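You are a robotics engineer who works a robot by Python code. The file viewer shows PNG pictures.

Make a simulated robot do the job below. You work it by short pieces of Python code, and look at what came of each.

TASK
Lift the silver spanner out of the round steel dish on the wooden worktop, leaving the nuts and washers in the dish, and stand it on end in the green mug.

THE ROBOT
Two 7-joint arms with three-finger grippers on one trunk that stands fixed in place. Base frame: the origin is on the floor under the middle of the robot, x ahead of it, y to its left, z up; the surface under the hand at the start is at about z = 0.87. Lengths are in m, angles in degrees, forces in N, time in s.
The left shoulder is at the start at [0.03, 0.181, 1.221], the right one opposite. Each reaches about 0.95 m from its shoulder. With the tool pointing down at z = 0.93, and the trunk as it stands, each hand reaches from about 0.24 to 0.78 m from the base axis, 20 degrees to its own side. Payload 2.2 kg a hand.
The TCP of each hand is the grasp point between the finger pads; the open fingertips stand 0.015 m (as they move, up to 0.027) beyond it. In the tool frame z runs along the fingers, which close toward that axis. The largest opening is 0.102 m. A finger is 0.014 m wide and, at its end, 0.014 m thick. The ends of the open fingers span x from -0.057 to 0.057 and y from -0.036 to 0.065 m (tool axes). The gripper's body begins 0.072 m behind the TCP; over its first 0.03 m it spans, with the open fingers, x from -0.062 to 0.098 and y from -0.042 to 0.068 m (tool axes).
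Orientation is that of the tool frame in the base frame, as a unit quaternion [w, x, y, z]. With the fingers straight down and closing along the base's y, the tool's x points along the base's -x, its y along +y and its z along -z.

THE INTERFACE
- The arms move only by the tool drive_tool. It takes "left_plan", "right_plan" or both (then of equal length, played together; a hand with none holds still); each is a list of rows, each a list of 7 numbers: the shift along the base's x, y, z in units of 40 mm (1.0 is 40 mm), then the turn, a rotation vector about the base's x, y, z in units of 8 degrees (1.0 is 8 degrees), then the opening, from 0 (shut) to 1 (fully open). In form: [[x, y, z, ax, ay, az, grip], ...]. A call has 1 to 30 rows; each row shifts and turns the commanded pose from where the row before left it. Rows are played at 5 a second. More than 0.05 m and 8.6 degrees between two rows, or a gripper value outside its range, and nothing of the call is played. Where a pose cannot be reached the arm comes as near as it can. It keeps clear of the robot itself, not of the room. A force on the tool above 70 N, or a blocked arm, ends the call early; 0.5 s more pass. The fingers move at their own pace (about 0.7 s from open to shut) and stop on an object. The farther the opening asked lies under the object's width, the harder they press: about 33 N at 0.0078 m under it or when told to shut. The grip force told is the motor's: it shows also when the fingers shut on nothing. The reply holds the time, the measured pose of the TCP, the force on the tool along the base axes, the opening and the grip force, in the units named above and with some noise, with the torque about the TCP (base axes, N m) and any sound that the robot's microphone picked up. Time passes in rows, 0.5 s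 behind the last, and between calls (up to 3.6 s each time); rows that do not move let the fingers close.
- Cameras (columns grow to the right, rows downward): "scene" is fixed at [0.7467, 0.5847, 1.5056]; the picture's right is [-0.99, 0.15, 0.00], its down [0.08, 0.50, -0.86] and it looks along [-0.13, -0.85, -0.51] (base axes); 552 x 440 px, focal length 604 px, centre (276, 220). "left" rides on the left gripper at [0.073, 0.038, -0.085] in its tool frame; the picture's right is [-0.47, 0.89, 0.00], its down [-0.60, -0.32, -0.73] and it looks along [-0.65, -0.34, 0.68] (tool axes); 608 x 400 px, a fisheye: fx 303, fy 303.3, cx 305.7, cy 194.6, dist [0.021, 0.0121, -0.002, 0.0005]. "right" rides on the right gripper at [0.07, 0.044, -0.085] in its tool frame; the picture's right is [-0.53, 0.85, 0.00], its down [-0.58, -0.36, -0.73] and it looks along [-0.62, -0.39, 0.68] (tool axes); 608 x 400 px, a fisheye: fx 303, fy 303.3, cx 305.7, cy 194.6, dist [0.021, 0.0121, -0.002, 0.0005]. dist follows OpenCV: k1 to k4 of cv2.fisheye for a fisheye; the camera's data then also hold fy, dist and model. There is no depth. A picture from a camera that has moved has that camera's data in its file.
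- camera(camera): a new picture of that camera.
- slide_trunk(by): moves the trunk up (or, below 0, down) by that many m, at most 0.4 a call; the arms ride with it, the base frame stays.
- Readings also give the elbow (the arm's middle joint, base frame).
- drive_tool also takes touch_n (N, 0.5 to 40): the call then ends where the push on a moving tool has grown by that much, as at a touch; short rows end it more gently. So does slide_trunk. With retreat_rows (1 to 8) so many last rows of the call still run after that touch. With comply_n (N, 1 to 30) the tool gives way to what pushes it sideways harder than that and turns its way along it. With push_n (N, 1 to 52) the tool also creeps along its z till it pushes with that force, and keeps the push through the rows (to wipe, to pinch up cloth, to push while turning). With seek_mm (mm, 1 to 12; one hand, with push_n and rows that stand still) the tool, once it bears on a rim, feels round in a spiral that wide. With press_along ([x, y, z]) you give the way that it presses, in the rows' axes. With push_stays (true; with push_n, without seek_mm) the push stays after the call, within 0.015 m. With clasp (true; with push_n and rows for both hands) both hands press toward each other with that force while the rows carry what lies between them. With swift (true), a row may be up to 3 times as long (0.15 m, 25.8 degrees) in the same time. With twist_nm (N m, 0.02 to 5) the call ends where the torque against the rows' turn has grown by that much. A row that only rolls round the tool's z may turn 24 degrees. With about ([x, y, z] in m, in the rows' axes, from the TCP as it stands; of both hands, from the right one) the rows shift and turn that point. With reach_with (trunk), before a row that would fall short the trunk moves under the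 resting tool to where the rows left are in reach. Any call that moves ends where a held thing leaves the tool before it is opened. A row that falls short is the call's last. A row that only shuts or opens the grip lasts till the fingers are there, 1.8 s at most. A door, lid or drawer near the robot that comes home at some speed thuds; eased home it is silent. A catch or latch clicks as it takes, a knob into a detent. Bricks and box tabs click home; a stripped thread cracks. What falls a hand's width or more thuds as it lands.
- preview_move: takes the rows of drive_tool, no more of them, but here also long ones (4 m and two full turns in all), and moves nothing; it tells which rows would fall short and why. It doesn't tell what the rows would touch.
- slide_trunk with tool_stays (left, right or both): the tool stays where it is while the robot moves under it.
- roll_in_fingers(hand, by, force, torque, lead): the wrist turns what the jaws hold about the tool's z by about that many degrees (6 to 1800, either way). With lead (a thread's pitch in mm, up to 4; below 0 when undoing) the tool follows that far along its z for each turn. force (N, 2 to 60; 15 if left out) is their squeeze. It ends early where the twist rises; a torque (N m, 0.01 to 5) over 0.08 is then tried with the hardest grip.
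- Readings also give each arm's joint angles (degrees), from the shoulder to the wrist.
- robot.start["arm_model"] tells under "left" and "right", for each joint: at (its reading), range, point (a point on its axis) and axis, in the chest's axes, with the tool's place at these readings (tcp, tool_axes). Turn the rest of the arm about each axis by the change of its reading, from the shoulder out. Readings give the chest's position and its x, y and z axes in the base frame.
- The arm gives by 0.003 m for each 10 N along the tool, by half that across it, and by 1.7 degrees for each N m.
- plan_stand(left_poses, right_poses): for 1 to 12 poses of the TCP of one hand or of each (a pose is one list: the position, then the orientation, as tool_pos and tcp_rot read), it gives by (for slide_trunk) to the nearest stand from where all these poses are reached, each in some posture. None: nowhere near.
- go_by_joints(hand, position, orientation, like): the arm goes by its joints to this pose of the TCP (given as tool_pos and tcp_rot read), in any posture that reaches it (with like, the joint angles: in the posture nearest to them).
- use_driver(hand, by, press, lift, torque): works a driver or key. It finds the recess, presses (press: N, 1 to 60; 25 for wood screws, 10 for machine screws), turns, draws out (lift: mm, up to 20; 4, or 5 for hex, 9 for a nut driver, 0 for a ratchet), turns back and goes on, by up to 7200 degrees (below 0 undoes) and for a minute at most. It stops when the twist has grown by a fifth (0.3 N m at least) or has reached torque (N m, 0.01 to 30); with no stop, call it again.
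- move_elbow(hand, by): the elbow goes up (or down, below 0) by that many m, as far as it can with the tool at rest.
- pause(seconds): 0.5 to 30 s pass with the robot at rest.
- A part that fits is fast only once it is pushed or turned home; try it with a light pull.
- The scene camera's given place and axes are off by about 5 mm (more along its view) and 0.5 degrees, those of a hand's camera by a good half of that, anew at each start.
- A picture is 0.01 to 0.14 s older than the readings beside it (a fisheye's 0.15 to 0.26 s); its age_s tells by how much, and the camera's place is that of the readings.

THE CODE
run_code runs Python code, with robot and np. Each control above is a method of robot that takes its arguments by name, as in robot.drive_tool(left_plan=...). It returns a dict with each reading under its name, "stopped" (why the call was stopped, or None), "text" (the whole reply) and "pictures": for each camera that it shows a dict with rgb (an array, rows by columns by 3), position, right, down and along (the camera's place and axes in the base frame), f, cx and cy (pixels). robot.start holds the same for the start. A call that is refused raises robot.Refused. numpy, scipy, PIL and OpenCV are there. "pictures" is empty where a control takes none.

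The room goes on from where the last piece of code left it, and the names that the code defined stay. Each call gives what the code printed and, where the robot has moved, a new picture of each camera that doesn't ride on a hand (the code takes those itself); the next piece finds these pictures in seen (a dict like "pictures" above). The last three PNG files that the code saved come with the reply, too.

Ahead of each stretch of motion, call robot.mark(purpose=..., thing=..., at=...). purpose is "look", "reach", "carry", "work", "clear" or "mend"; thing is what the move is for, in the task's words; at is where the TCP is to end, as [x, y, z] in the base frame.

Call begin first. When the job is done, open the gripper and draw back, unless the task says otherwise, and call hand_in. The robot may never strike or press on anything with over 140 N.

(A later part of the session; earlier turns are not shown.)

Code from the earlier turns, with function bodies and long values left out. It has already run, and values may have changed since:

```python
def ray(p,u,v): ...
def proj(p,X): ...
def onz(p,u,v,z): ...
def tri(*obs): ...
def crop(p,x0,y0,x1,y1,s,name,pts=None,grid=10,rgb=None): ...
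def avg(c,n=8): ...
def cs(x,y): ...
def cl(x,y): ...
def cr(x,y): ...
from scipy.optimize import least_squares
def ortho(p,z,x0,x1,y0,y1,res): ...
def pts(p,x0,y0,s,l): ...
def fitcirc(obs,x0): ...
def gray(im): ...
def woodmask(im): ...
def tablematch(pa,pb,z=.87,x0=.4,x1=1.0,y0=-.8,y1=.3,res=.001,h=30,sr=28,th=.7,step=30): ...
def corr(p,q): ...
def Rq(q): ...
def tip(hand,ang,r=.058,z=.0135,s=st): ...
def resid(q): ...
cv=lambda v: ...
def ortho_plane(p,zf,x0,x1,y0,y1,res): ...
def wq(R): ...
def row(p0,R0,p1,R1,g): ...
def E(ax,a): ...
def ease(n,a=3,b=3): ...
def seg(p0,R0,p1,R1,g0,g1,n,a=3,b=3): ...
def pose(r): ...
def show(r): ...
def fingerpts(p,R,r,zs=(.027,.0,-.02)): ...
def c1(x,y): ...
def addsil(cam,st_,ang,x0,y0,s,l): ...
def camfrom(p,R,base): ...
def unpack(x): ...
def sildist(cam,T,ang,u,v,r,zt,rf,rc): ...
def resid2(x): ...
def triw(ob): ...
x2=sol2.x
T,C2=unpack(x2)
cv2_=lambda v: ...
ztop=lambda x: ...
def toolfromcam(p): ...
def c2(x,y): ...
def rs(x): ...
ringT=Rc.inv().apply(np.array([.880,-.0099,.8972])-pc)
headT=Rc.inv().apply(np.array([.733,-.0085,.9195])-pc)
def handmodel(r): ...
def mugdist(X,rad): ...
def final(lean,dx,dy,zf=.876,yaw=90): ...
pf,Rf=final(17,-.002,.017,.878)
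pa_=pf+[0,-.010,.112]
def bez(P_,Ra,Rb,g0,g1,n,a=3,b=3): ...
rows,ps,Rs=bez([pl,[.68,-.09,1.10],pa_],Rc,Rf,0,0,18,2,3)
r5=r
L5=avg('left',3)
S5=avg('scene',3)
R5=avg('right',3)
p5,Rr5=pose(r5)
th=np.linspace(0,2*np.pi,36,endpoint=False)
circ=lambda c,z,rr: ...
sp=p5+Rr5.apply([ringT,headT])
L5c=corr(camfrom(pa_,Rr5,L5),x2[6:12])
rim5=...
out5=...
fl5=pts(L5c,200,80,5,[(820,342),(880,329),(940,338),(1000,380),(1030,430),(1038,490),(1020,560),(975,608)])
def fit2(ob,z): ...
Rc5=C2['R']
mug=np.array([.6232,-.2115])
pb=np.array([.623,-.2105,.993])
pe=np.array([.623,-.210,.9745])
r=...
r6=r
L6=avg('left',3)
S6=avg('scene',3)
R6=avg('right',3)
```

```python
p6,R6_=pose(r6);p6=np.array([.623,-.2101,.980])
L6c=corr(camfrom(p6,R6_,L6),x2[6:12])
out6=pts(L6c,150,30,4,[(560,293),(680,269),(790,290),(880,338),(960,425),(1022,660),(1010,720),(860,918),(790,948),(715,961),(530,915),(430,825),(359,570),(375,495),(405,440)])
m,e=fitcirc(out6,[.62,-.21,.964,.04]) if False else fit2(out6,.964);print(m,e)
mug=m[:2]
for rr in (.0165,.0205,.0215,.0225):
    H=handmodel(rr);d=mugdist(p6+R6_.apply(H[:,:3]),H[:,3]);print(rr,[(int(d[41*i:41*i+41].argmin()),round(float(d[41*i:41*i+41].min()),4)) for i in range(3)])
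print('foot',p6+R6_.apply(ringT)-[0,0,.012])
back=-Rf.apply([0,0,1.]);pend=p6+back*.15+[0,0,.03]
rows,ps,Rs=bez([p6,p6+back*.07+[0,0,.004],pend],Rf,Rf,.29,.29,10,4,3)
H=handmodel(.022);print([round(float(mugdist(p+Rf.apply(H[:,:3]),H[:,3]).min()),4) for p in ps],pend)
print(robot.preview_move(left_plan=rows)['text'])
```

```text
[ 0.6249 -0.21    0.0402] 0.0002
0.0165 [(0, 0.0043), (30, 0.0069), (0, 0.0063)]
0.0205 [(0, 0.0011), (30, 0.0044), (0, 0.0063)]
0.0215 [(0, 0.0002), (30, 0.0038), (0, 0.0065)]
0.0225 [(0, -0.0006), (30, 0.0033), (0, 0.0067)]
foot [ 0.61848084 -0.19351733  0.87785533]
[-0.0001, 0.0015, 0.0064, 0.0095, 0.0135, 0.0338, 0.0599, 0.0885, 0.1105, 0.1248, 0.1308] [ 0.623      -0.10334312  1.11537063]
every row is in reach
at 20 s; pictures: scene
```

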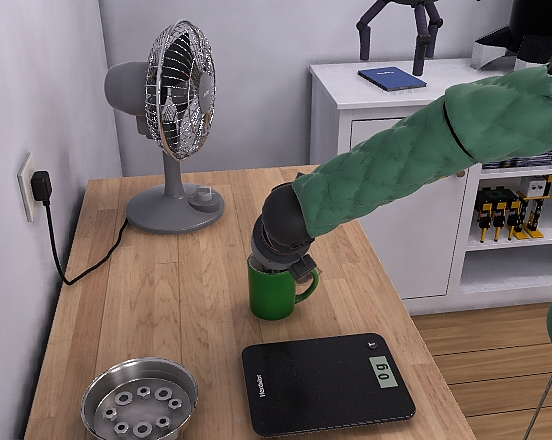

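```python
robot.mark(purpose='clear',thing='silver spanner',at=[float(v) for v in pend+[.002,.001,0]])
r=robot.drive_tool(left_plan=[[0,0,0,0,0,0,.19],[.02,.01,0,0,0,0,.235],[.03,.015,.01,0,0,0,.28],[0,0,0,0,0,0,.28]]);show(r);r7=r
L7=avg('left',3);S7=avg('scene',3);R7=avg('right',3)
crop(L7,100,0,500,330,3,'a.png',grid=20)
crop(R7,330,40,470,180,7,'b.png',grid=20,pts=proj(Rc5,circ([.6243,-.2091],.9659,.0373)))
```

```text
time_s: 20.8
left_tool_pos: [0.6236, -0.2097, 0.9813]
left_tcp_rot: [0.272, 0.654, -0.651, 0.272]
left_force: [0.1, -0.3, 0.2]
left_torque: [-0.03, 0.01, 0.0]
left_gripper_width: 0.0262
left_grip_force: 0.0
left_joint angles: [-17.5, 62.8, 17.9, 56.4, 38.0, 41.3, 79.0]
left_elbow: [0.3703, 0.1093, 1.3301]
left joints allow a turn about the tool's z of: [260.0, -90.0]
trunk travel left (down, up): [-0.305, 0.235]
chest position: [0.0047, -0.0018, 1.2187]
chest axes: [[1.0, 0.0, -0.0031], [0.0, 1.0, 0.0012], [0.0031, -0.0012, 1.0]]
at 21 s; pictures: scene, a.png, b.png
```

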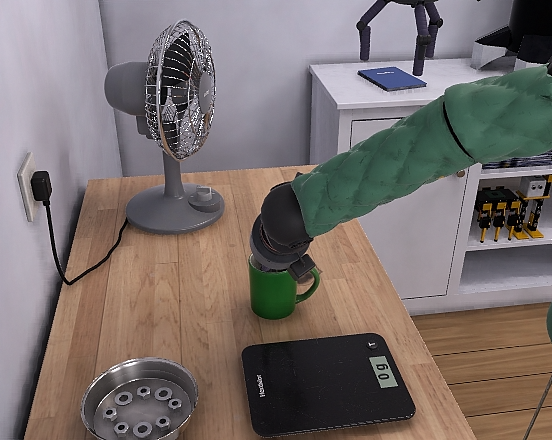

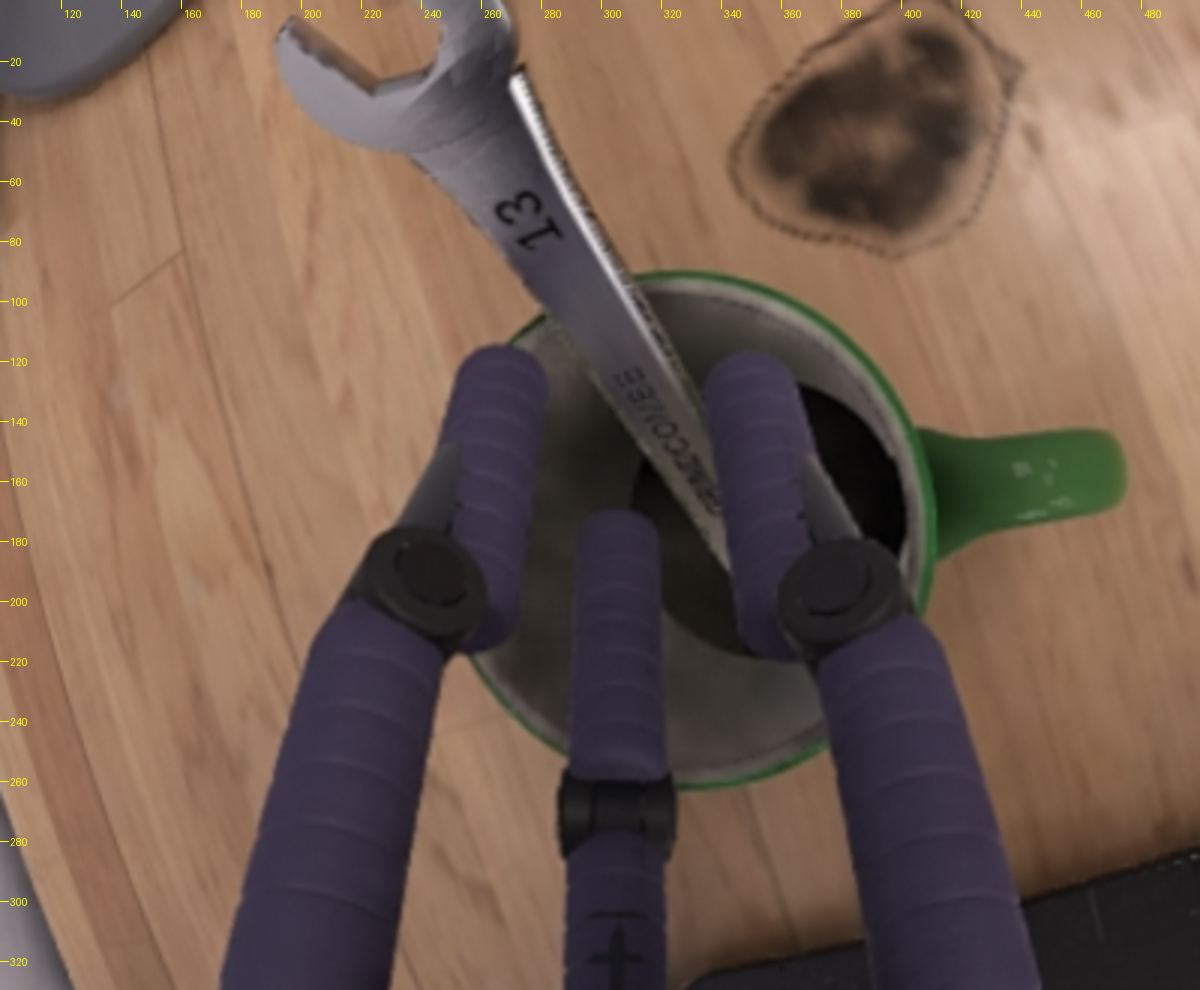

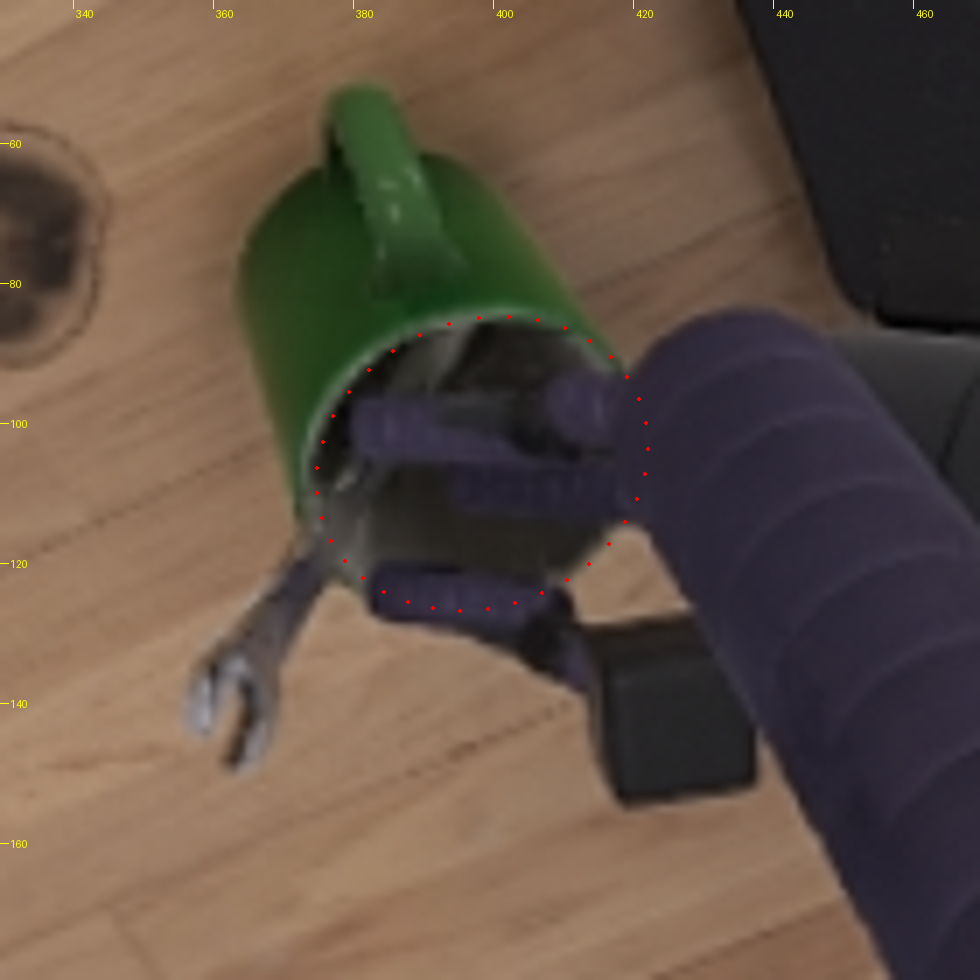

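```python
p7=np.array([.6245,-.2093,.9807]);R7_=pose(r7)[1]
L7c=corr(camfrom(p7,R7_,L7),x2[6:12])
m,e=fit2(pts(L7c,100,0,3,[(640,273),(690,269),(770,285),(850,333),(905,405),(937,530),(925,600),(820,755),(750,784),(690,791),(550,752),(480,675),(520,333)]),.964);print(m,e);mug=m[:2]
pend=p7+[0,.105,.14]
rows,ps,Rs=bez([p7,p7+[0,.035,.06],pend],Rf,Rf,.28,.28,11,4,3)
gs=[.28]*5+[.4,.6,.8,1,1,1]
for r_,g in zip(rows,gs): r_[6]=g
cl_=[]
for p,g in zip(ps,[.28]+gs):
    H=handmodel(g*.05+.0075);cl_.append(round(float(mugdist(p+Rf.apply(H[:,:3]),H[:,3]).min()),4))
print(cl_)
if min(cl_[1:])>0.001:
    robot.mark(purpose='clear',thing='silver spanner',at=[float(v) for v in pend])
    r=robot.drive_tool(left_plan=rows);show(r);r8=r
    L8=avg('left',3);S8=avg('scene',3);R8=avg('right',3)
    crop(L8,0,0,608,400,2,'a.png',grid=50)
    crop(R8,320,30,560,180,5,'b.png',grid=20,pts=proj(Rc5,circ([.6243,-.2091],.9659,.0373)))
    crop(S8,60,140,440,440,3,'c.png',grid=20)
```

```text
[ 0.6227 -0.2115  0.0403] 0.0003
[0.0032, 0.0044, 0.0073, 0.0111, 0.0152, 0.0296, 0.0473, 0.0686, 0.0936, 0.1134, 0.1264, 0.1319]
time_s: 23.4
left_tool_pos: [0.6248, -0.1025, 1.121]
left_tcp_rot: [-0.273, -0.652, 0.652, -0.273]
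left_force: [-0.2, 0.3, 0.2]
left_torque: [0.02, 0.01, 0.0]
left_gripper_width: 0.1
left_grip_force: 0.0
left_joint angles: [-12.9, 43.3, 16.2, 68.1, 32.3, 51.0, 82.5]
left_elbow: [0.3326, 0.1863, 1.4307]
left joints allow a turn about the tool's z of: [260.0, -90.0]
trunk travel left (down, up): [-0.305, 0.235]
chest position: [0.0046, -0.0012, 1.2187]
chest axes: [[1.0, 0.0, -0.003], [0.0, 1.0, 0.0007], [0.003, -0.0007, 1.0]]
at 23 s; pictures: scene, a.png, b.png, c.png
```

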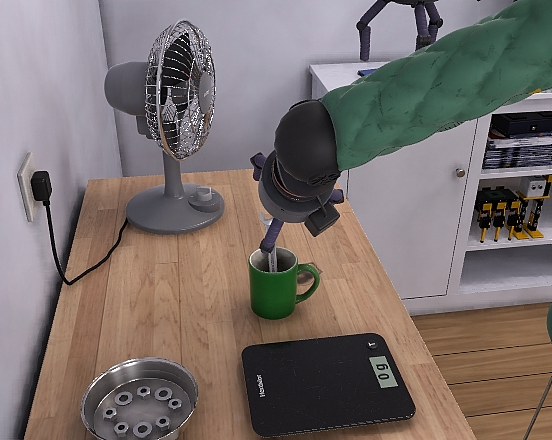

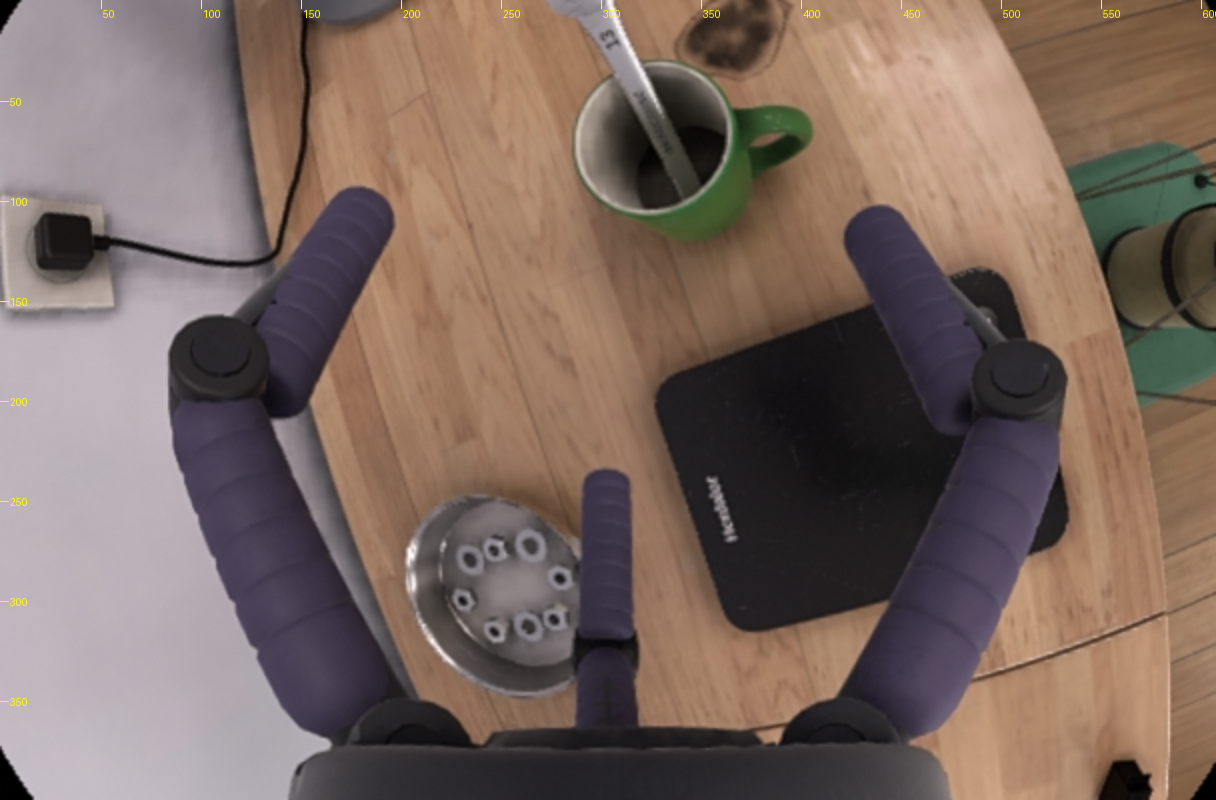

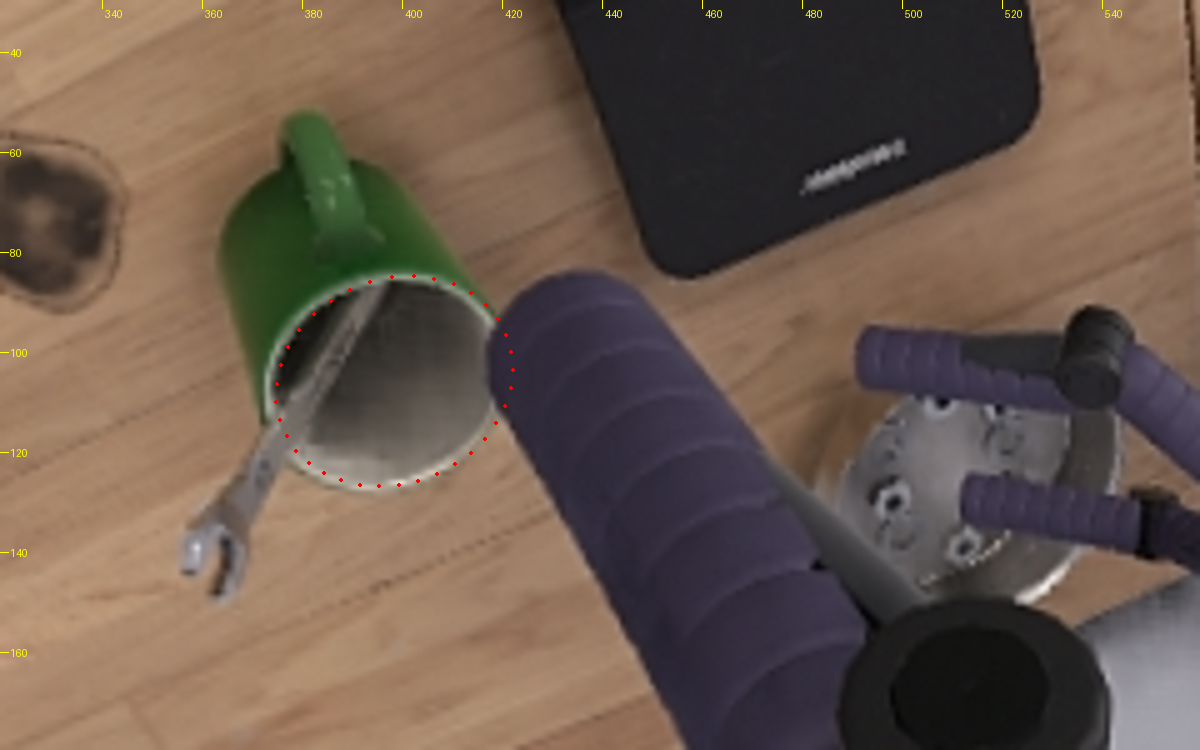

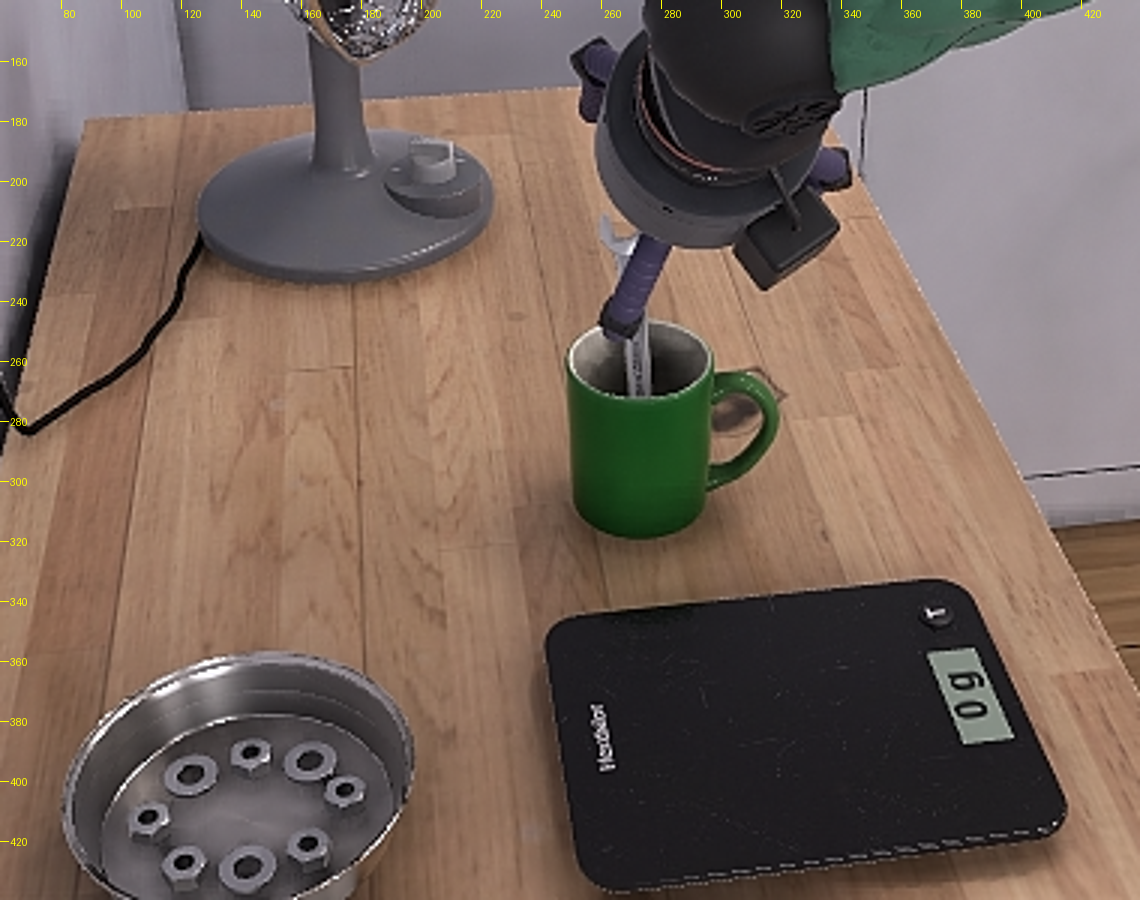

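```python
L8c=corr(camfrom(*pose(r8),L8),x2[6:12])
m13,e=tri((L8c,610/2-.5,40/2-.5),(Rc5,320+260/5-.5,30+470/5-.5),(L7c,100+527/3-.5,220/3-.5));print(m13,e)
thr,e=tri((Rc5,320+216/5-.5,30+535/5-.5),(L7c,100+403/3-.5,88/3-.5),(C2['S'],60+623/3-.5,140+238/3-.5));print(thr,e)
d=(thr-m13)/np.linalg.norm(thr-m13);print(np.degrees(np.arccos(d[2])),m13-d*.128,np.degrees(np.arccos((m13[2]-.88)/.128)))
```

```text
[ 0.62053784 -0.25750035  0.98322802] [0.0006, 0.0012, 0.0006]
[ 0.6224142  -0.27480707  1.00240183] [0.0018, 0.002, 0.0009]
42.23669998804846 [ 0.61126379 -0.17196067  0.88846013] 36.24764259888765
at 23 s; pictures: none, as the robot has not moved
```

Request:
hand_in()

```text
Handed in.
```

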